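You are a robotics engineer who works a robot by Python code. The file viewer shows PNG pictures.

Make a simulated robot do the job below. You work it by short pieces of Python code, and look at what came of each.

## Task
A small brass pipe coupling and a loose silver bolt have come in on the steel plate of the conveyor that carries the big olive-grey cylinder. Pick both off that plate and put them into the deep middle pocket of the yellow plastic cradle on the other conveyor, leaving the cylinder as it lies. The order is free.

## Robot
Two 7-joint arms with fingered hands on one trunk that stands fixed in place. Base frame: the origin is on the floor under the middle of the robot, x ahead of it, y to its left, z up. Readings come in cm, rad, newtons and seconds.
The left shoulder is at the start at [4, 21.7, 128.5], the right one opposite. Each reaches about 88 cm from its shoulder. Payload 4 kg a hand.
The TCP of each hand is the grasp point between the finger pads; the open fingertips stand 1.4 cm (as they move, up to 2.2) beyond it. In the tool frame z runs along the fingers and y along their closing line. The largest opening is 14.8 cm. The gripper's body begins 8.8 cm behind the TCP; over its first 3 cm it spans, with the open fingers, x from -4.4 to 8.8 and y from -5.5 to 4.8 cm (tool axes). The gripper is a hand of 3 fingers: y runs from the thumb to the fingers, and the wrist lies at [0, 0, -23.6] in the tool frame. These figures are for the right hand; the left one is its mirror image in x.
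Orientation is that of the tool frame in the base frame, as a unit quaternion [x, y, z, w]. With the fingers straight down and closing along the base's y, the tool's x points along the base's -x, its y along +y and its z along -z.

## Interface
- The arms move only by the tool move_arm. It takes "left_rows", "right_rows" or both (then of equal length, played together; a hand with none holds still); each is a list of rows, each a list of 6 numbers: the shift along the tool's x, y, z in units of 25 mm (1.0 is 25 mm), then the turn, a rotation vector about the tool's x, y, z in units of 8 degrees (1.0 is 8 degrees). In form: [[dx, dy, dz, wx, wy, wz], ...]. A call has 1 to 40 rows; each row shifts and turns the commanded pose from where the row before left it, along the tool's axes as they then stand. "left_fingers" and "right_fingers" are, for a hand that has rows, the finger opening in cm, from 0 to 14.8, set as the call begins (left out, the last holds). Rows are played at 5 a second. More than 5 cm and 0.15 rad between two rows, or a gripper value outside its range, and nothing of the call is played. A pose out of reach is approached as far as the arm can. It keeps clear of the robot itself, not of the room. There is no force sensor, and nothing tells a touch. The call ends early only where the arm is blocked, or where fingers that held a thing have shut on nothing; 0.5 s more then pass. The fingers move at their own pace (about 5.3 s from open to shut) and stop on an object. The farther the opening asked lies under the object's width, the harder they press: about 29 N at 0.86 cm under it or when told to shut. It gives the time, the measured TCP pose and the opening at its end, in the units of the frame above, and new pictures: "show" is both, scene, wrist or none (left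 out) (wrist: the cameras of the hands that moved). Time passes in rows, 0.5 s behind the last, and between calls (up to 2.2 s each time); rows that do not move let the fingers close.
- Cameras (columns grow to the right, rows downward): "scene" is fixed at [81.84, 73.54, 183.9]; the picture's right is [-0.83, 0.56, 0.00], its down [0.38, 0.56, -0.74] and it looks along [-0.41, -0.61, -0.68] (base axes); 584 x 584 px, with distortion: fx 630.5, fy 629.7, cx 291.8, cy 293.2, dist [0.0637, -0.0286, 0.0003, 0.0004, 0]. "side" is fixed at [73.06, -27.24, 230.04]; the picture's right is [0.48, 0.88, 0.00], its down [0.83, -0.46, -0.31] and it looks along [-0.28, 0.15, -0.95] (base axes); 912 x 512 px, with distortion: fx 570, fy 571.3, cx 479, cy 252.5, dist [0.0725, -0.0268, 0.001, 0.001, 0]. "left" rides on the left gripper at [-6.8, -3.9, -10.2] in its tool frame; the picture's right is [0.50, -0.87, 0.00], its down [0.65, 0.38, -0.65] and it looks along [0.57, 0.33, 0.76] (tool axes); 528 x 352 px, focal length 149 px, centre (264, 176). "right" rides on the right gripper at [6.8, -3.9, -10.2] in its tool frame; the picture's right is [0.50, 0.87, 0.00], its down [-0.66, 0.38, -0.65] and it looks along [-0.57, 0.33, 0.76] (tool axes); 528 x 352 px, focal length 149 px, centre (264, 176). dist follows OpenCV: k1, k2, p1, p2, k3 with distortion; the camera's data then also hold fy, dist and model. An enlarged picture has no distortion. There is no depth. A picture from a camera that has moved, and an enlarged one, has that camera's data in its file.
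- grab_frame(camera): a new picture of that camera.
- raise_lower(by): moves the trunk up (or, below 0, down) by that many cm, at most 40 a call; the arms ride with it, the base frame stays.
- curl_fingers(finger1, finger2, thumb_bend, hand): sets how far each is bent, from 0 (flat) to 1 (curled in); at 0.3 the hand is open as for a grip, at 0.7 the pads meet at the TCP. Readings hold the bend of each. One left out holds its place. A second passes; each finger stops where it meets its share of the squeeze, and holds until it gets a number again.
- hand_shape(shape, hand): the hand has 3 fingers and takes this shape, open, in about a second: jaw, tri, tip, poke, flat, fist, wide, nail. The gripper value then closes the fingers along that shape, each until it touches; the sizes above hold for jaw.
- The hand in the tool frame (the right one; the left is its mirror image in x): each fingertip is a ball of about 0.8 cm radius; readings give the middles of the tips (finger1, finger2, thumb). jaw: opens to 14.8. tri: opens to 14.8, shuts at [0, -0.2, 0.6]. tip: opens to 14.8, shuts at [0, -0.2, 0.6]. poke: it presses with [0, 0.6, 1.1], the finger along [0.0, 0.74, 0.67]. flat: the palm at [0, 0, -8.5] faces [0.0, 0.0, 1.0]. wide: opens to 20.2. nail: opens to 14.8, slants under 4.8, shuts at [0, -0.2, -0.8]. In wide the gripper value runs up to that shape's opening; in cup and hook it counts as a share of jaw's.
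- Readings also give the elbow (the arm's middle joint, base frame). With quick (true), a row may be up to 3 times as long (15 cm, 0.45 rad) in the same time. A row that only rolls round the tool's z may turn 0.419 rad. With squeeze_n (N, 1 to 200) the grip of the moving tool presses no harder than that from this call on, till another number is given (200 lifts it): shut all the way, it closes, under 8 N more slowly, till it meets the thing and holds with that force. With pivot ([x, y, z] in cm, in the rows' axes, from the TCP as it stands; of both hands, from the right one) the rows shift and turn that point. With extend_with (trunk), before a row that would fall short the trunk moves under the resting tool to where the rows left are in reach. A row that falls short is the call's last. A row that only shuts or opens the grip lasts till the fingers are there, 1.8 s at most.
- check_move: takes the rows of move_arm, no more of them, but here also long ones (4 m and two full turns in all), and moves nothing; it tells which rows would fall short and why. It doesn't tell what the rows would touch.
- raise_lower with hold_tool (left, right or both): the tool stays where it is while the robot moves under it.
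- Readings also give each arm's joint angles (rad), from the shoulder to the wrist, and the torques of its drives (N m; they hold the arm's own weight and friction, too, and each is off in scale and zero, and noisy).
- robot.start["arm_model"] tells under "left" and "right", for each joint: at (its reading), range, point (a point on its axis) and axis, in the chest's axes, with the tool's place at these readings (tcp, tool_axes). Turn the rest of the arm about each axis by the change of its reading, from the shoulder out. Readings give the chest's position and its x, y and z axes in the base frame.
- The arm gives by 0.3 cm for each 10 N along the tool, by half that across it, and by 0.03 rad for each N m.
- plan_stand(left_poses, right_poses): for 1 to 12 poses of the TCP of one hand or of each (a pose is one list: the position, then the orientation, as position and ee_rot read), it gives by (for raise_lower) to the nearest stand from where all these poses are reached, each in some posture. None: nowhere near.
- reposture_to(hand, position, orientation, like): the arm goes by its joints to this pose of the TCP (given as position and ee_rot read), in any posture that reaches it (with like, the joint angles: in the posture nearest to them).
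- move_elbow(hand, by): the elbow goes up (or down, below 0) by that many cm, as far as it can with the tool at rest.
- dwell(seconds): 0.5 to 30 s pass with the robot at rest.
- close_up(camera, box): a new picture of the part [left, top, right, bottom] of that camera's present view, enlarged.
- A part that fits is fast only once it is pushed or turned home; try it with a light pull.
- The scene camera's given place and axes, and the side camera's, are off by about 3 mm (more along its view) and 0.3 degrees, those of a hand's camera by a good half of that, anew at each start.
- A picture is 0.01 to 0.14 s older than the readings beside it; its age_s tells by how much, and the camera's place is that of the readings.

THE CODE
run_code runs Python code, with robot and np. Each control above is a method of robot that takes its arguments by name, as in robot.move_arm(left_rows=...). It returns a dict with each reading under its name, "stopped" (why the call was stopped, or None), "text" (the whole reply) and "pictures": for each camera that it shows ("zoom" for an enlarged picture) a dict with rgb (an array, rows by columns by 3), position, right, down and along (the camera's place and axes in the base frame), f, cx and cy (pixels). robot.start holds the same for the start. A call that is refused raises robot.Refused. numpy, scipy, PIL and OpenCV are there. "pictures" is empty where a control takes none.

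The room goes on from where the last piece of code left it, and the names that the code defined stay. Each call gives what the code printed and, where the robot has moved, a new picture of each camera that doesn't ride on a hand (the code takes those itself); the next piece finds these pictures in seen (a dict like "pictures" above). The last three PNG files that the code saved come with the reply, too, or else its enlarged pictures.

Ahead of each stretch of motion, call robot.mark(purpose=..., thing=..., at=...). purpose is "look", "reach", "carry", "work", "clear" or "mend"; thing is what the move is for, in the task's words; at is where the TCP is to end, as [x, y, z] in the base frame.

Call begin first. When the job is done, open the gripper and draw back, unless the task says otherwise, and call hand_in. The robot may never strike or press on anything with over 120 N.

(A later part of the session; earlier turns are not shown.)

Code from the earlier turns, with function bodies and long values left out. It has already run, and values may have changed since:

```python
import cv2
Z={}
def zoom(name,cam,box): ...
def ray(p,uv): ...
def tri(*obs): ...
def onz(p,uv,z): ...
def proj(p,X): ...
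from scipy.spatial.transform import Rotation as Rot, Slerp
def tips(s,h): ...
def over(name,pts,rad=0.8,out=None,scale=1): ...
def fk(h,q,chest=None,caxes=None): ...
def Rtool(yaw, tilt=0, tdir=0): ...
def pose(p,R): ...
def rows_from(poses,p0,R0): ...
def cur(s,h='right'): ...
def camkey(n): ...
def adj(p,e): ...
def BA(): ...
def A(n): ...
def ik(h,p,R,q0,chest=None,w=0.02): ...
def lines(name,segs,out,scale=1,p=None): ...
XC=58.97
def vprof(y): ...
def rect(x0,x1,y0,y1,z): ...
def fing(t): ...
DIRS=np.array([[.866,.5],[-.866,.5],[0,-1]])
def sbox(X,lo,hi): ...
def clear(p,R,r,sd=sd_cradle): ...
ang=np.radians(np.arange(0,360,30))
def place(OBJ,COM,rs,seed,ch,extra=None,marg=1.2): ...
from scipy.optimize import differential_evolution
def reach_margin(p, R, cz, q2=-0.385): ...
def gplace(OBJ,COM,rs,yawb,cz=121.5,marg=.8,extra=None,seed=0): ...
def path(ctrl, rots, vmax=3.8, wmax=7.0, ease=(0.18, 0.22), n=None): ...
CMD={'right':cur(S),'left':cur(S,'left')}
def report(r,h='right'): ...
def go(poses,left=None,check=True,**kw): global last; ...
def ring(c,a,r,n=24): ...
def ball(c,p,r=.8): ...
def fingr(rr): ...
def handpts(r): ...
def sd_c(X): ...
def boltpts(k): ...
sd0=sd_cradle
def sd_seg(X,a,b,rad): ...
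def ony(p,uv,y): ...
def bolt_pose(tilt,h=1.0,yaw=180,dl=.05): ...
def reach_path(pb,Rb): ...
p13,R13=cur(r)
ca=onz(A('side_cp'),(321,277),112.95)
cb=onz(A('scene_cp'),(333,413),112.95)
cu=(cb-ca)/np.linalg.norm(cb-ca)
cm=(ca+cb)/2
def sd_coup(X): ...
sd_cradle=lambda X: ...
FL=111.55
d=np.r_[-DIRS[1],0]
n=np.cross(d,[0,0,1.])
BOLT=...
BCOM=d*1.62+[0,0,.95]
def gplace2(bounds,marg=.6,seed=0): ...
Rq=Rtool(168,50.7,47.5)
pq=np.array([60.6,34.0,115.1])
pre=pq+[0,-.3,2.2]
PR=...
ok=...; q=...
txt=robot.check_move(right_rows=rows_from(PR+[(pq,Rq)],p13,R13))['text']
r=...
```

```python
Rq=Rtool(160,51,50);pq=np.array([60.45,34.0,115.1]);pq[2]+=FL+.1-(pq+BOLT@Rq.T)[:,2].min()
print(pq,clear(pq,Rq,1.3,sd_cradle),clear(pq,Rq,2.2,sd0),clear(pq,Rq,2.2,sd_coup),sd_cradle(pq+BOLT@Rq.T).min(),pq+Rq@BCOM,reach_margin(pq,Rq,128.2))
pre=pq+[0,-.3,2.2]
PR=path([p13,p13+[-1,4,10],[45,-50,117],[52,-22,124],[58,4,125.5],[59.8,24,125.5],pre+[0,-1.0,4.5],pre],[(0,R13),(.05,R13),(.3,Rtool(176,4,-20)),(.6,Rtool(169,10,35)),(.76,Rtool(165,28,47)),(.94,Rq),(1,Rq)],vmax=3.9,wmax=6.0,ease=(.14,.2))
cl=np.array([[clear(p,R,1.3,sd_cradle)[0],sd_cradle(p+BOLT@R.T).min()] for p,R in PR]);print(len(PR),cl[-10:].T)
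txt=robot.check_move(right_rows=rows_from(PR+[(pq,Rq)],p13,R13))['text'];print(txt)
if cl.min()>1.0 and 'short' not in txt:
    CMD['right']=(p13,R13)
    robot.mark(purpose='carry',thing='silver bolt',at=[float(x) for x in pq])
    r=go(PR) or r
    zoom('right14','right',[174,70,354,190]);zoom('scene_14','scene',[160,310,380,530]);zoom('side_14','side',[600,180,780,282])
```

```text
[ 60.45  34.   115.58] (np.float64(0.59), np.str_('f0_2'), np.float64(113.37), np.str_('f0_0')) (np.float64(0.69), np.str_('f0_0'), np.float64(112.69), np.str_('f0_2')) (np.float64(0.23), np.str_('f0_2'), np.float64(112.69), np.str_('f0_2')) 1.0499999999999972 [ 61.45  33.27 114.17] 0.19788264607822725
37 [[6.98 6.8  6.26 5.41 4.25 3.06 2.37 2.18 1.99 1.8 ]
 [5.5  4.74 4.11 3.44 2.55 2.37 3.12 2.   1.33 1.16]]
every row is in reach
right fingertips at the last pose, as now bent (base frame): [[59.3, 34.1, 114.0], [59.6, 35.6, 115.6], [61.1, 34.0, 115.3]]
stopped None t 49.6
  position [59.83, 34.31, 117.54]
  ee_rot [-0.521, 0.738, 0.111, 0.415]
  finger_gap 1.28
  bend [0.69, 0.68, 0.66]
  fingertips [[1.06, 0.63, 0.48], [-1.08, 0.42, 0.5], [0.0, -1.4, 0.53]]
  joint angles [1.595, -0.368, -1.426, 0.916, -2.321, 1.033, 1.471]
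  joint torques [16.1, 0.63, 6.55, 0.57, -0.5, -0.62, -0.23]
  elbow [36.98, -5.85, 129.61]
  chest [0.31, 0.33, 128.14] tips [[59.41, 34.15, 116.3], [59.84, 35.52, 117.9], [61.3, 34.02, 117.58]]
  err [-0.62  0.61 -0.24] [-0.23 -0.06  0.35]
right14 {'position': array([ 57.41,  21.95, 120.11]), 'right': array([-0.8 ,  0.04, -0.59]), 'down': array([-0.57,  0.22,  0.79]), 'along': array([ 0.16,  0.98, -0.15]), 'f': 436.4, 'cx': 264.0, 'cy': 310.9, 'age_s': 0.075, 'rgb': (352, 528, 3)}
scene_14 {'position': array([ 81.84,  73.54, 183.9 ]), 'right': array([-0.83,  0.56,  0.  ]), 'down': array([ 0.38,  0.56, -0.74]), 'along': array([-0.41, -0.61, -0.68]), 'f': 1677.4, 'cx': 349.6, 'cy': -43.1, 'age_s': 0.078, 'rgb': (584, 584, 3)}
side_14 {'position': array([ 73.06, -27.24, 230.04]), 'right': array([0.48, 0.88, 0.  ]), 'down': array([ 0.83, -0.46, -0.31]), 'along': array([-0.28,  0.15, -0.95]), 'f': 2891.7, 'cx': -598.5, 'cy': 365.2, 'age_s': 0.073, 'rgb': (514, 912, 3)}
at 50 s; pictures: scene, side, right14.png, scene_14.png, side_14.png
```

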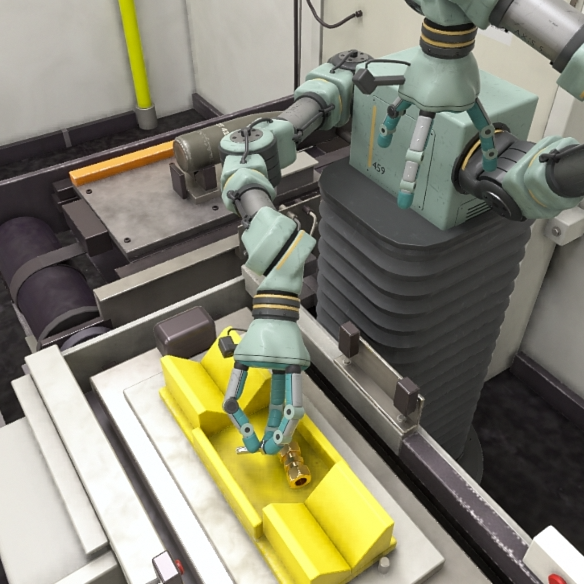

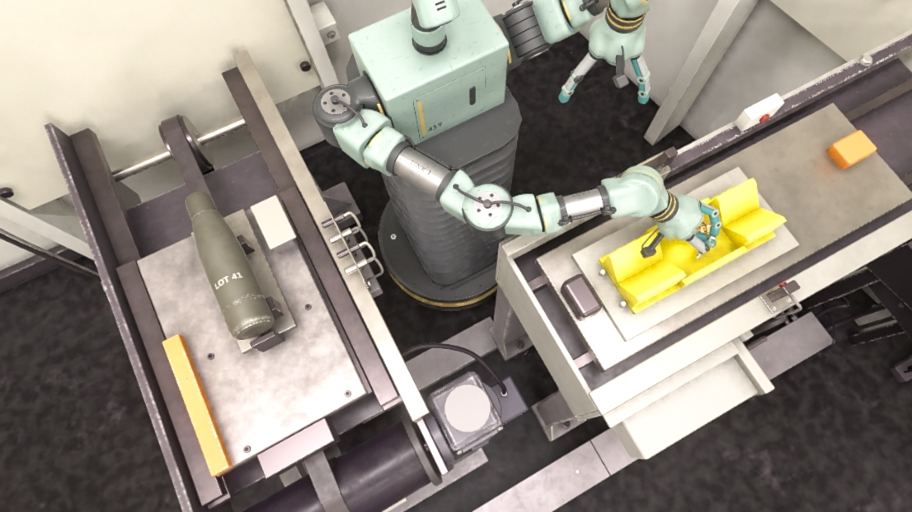

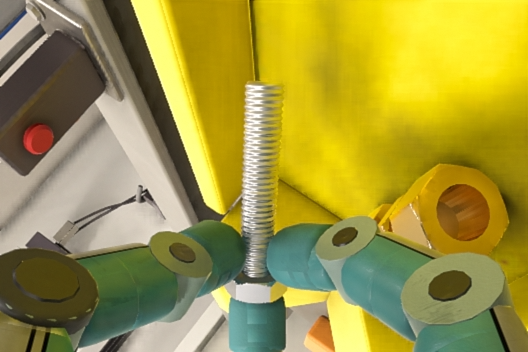

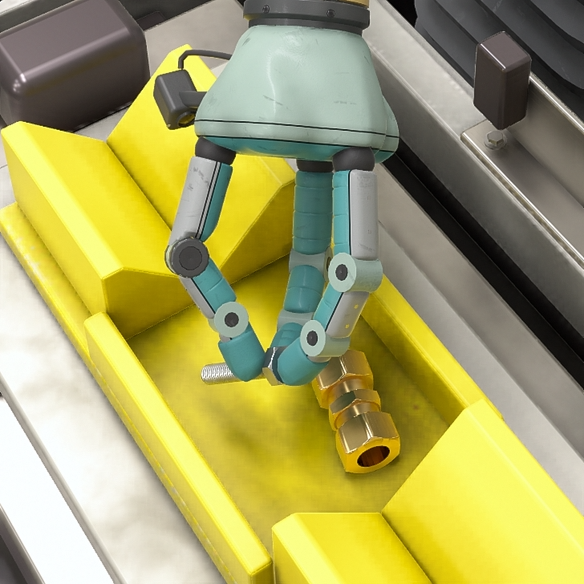

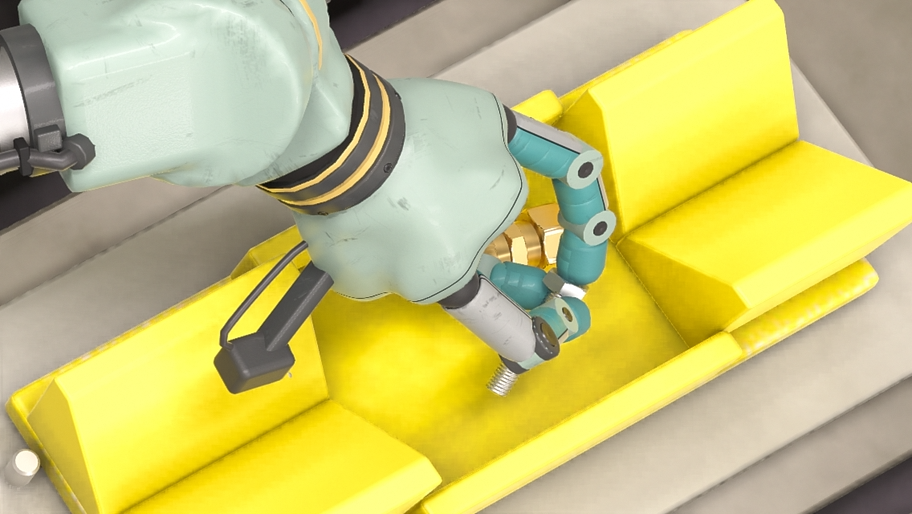

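```python
p14,R14=cur(r)
Rq=Rtool(161.5,51.2,50);pq=np.array([60.8,34.05,115.5]);pq[2]+=FL+.05-(pq+BOLT@Rq.T)[:,2].min()
c=[clear(pq,Rq,1.3,sd_cradle),clear(pq,Rq,2.25,sd0),clear(pq,Rq,2.25,sd_coup)];print(pq,c,sd_cradle(pq+BOLT@Rq.T).min(),reach_margin(pq,Rq,128.2))
if min(x[0] for x in c)>.4:
    CMD['right']=(p14,R14);sl=Slerp([0,1],Rot.from_matrix([R14,Rq]))
    robot.mark(purpose='carry',thing='silver bolt',at=[float(x) for x in pq])
    r=go([(p14+(pq-p14)*np.array([a,a,b]),sl(a).as_matrix()) for a,b in [(.3,.15),(.65,.42),(.9,.72),(1,.92),(1,1)]]) or r
    if np.linalg.norm(cur(r)[0]-pq)<.5:
        robot.mark(purpose='clear',thing='silver bolt',at=[float(x) for x in pq])
        r=robot.move_arm(right_rows=[[0]*6]*3,right_fingers=2.9);report(r)
    zoom('right15','right',[174,70,354,190]);zoom('scene_15','scene',[160,310,380,530]);zoom('side_15','side',[600,180,780,282])
```

```text
[ 60.8   34.05 115.45] [(np.float64(0.76), np.str_('body-8.5'), np.float64(113.21), np.str_('f0_0')), (np.float64(0.75), np.str_('f0_0'), np.float64(112.52), np.str_('f0_2')), (np.float64(0.47), np.str_('f0_2'), np.float64(112.52), np.str_('f0_2'))] 0.7011585313121671 0.05370245664187934
stopped None t 51.8
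  position [60.61, 33.63, 115.38]
  ee_rot [-0.525, 0.732, 0.11, 0.42]
  finger_gap 1.34
  bend [0.69, 0.69, 0.66]
  fingertips [[1.06, 0.63, 0.48], [-1.07, 0.56, 0.39], [0.04, -1.3, 0.49]]
  joint angles [1.55, -0.349, -1.443, 0.929, -2.347, 0.993, 1.473]
  joint torques [16.15, -0.19, 6.73, 1.15, -0.48, -0.55, -0.2]
  elbow [37.35, -6.26, 128.21]
  chest [0.31, 0.31, 128.14] tips [[60.21, 33.47, 114.13], [60.43, 34.83, 115.76], [61.97, 33.35, 115.41]]
  err [-0.19 -0.42 -0.07] [ 0.47  0.15 -0.  ]
stopped None t 53.3
  position [60.66, 33.65, 115.39]
  ee_rot [-0.526, 0.732, 0.109, 0.42]
  finger_gap 2.9
  bend [0.62, 0.62, 0.62]
  fingertips [[1.87, 1.07, 0.58], [-1.94, 1.11, 0.63], [0.01, -2.24, 0.64]]
  joint angles [1.55, -0.351, -1.443, 0.923, -2.344, 0.991, 1.468]
  joint torques [16.75, -1.11, 6.43, 0.51, -0.39, -0.55, -0.2]
  elbow [37.35, -6.26, 128.21]
  chest [0.3, 0.32, 128.14] tips [[59.85, 33.18, 113.36], [60.2, 35.81, 116.1], [62.91, 33.08, 115.62]]
right15 {'position': array([ 58.3 ,  21.34, 117.96]), 'right': array([-0.79,  0.03, -0.61]), 'down': array([-0.59,  0.21,  0.78]), 'along': array([ 0.15,  0.98, -0.15]), 'f': 436.4, 'cx': 264.0, 'cy': 310.9, 'age_s': 0.068, 'rgb': (352, 528, 3)}
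scene_15 {'position': array([ 81.84,  73.54, 183.9 ]), 'right': array([-0.83,  0.56,  0.  ]), 'down': array([ 0.38,  0.56, -0.74]), 'along': array([-0.41, -0.61, -0.68]), 'f': 1677.4, 'cx': 349.6, 'cy': -43.1, 'age_s': 0.071, 'rgb': (584, 584, 3)}
side_15 {'position': array([ 73.06, -27.24, 230.04]), 'right': array([0.48, 0.88, 0.  ]), 'down': array([ 0.83, -0.46, -0.31]), 'along': array([-0.28,  0.15, -0.95]), 'f': 2891.7, 'cx': -598.5, 'cy': 365.2, 'age_s': 0.067, 'rgb': (514, 912, 3)}
at 53 s; pictures: scene, side, right15.png, scene_15.png, side_15.png
```

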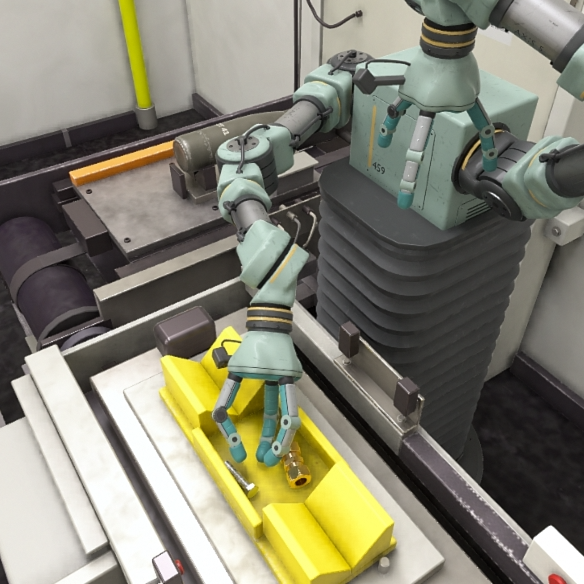

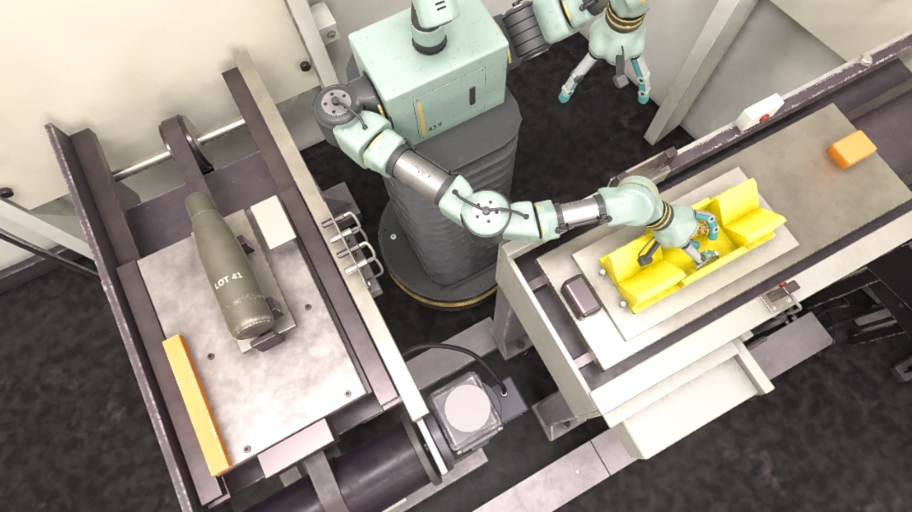

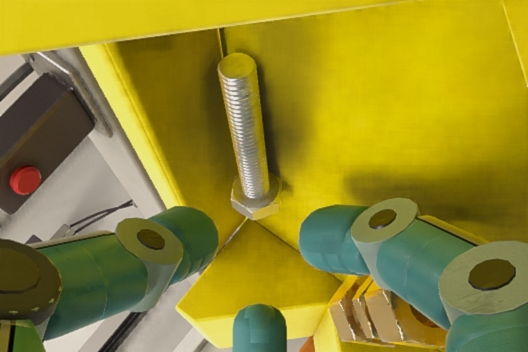

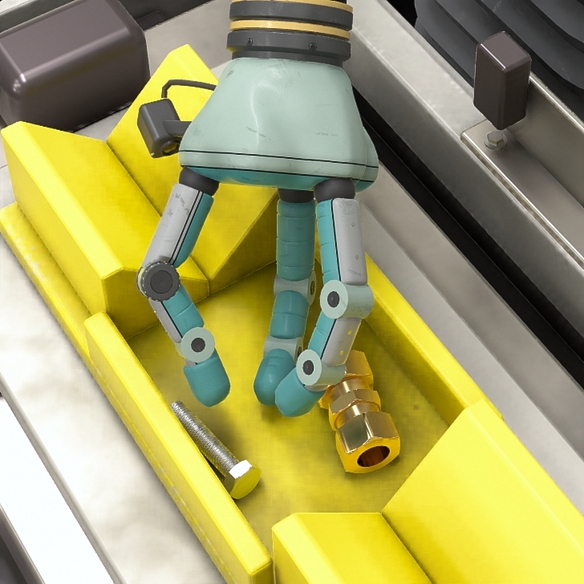

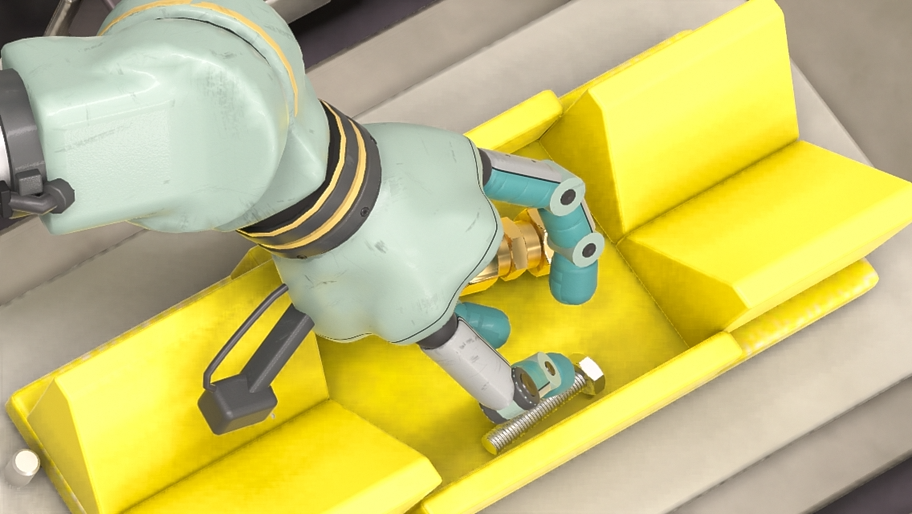

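```python
p15,R15=cur(r);CMD['right']=(p15,R15)
pe=np.array([54,2,135.]);Re=Rtool(150,10,45);pu=p15+[0,-.5,4.5]
PR=path([pu,pu+[0,-1.5,6],[57,18,133],pe],[(0,R15),(.1,R15),(1,Re)],vmax=2.3,ease=(.1,.3))
cl=[clear(p,R,min(2.6+.28*(i+1),8.2),sd_cradle)[0] for i,(p,R) in enumerate(PR)];print(len(PR),np.array(cl))
robot.mark(purpose='clear',thing='silver bolt',at=[float(x) for x in pe])
r=go([(p15+(pu-p15)*s,R15) for s in (.15,.42,.72,1)]) or r
if min(cl)>1.5:r=go(PR,right_fingers=14.8) or r
zoom('scene_end','scene',[140,310,420,584]);zoom('side_end','side',[580,160,800,330]);zoom('side_e2','side',[170,260,450,418])
for a,b in [('scene_end','scene_y'),('side_end','side_y'),('side_e2','side_e')]:
    g=lambda n:cv2.cvtColor(Z[n]['rgb'],cv2.COLOR_RGB2GRAY).astype(np.float32)
    print(a,cv2.phaseCorrelate(g(a),g(b)))
```

```text
20 [ 1.78  2.55  3.98  5.1   5.88  6.72  7.71  8.64  9.52 10.35 11.25 12.5
 14.05 15.81 17.14 17.4  17.64 17.83 17.95 18.  ]
stopped None t 54.6
  position [60.78, 33.2, 119.83]
  ee_rot [-0.526, 0.732, 0.109, 0.419]
  finger_gap 2.91
  bend [0.62, 0.62, 0.62]
  fingertips [[1.87, 1.07, 0.58], [-1.94, 1.11, 0.63], [0.01, -2.24, 0.64]]
  joint angles [1.634, -0.344, -1.405, 0.922, -2.286, 1.051, 1.421]
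  joint torques [17.0, 0.92, 6.83, 0.28, -0.21, -0.47, -0.33]
  elbow [37.09, -6.78, 130.68]
  chest [0.29, 0.31, 128.14] tips [[59.97, 32.73, 117.8], [60.32, 35.36, 120.54], [63.03, 32.63, 120.05]]
  err [ 0.12  0.05 -0.06] [-0.06  0.08  0.01]
stopped None t 59.5
  position [54.0, 2.08, 135.11]
  ee_rot [-0.499, 0.863, 0.017, 0.083]
  finger_gap 14.65
  bend [0.3, 0.3, 0.3]
  fingertips [[7.08, 4.07, 0.61], [-7.05, 4.11, 0.53], [-0.01, -8.17, 0.6]]
  joint angles [2.171, 0.077, -1.62, 1.019, -1.815, 2.108, 0.799]
  joint torques [15.31, 1.62, 6.11, -2.05, -0.13, -0.08, -0.22]
  elbow [34.02, -21.39, 148.87]
  chest [0.45, 0.18, 128.22] tips [[47.1, -1.88, 133.16], [53.96, 10.25, 135.5], [61.13, -1.94, 134.96]]
  err [0.   0.08 0.11] [-0.63 -0.2   0.02]
scene_end {'position': array([ 81.84,  73.54, 183.9 ]), 'right': array([-0.83,  0.56,  0.  ]), 'down': array([ 0.38,  0.56, -0.74]), 'along': array([-0.41, -0.61, -0.68]), 'f': 1319.1, 'cx': 316.4, 'cy': -26.4, 'age_s': 0.062, 'rgb': (584, 584, 3)}
side_end {'position': array([ 73.06, -27.24, 230.04]), 'right': array([0.48, 0.88, 0.  ]), 'down': array([ 0.83, -0.46, -0.31]), 'along': array([-0.28,  0.15, -0.95]), 'f': 1733.6, 'cx': -175.0, 'cy': 279.5, 'age_s': 0.091, 'rgb': (514, 912, 3)}
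side_e2 {'position': array([ 73.06, -27.24, 230.04]), 'right': array([0.48, 0.88, 0.  ]), 'down': array([ 0.83, -0.46, -0.31]), 'along': array([-0.28,  0.15, -0.95]), 'f': 1867.8, 'cx': 1001.0, 'cy': -23.8, 'age_s': 0.091, 'rgb': (514, 912, 3)}
scene_end ((0.01983475430137105, 0.008610387542603348), 0.848736985206604)
side_end ((-0.029136235926785048, -0.011140749172170672), 0.5788303916836962)
side_e2 ((0.002175005859783141, 0.06124064218732883), 0.8222435194180335)
at 60 s; pictures: scene, side, scene_end.png, side_end.png, side_e2.png
```

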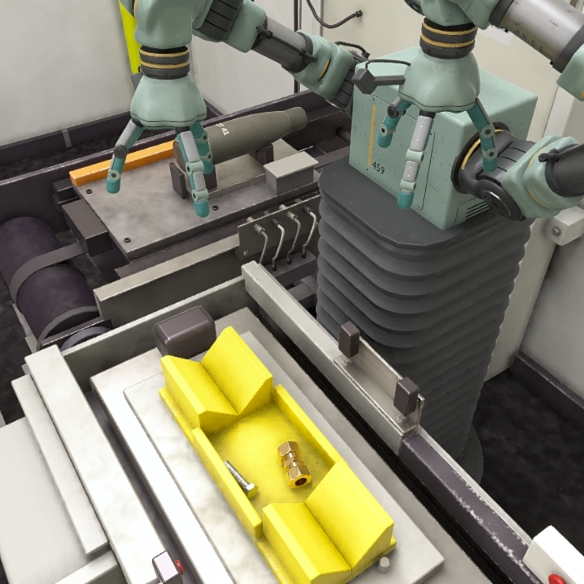

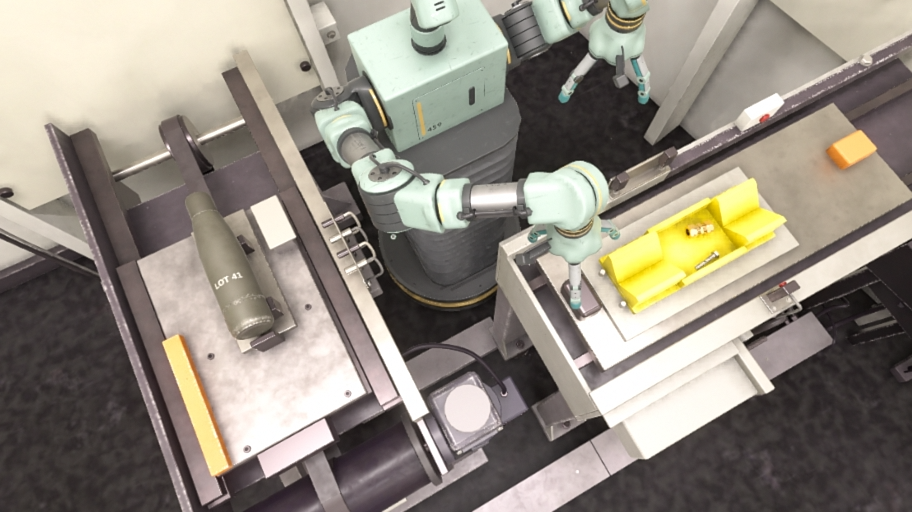

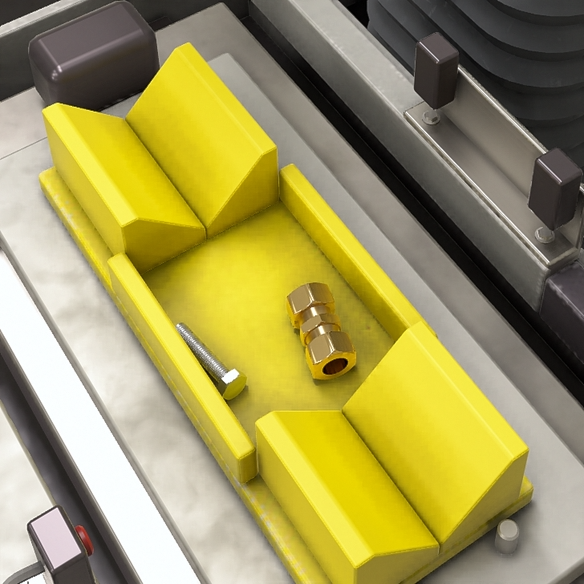

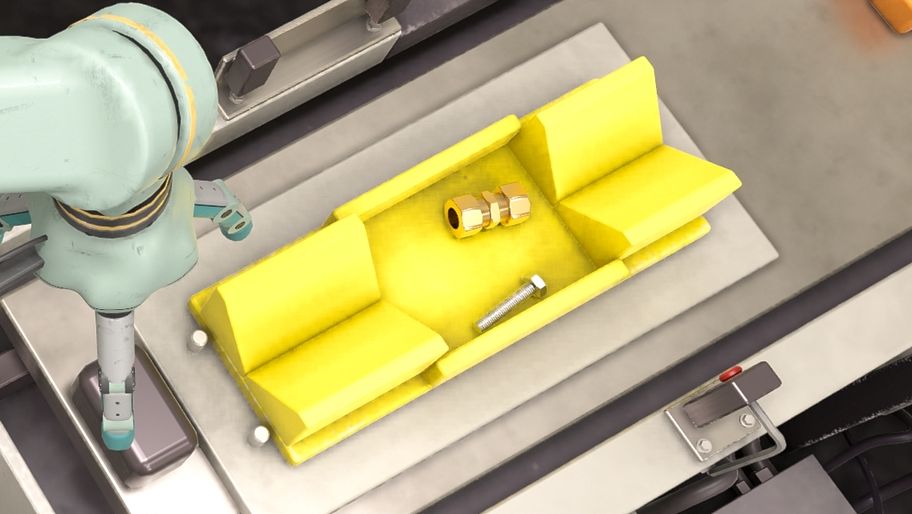

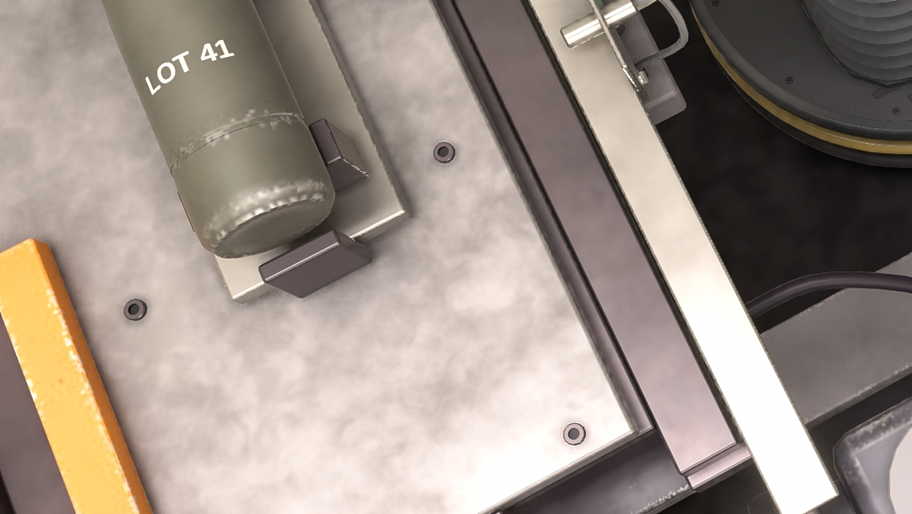

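Request:
hand_in()

```text
Handed in.
```

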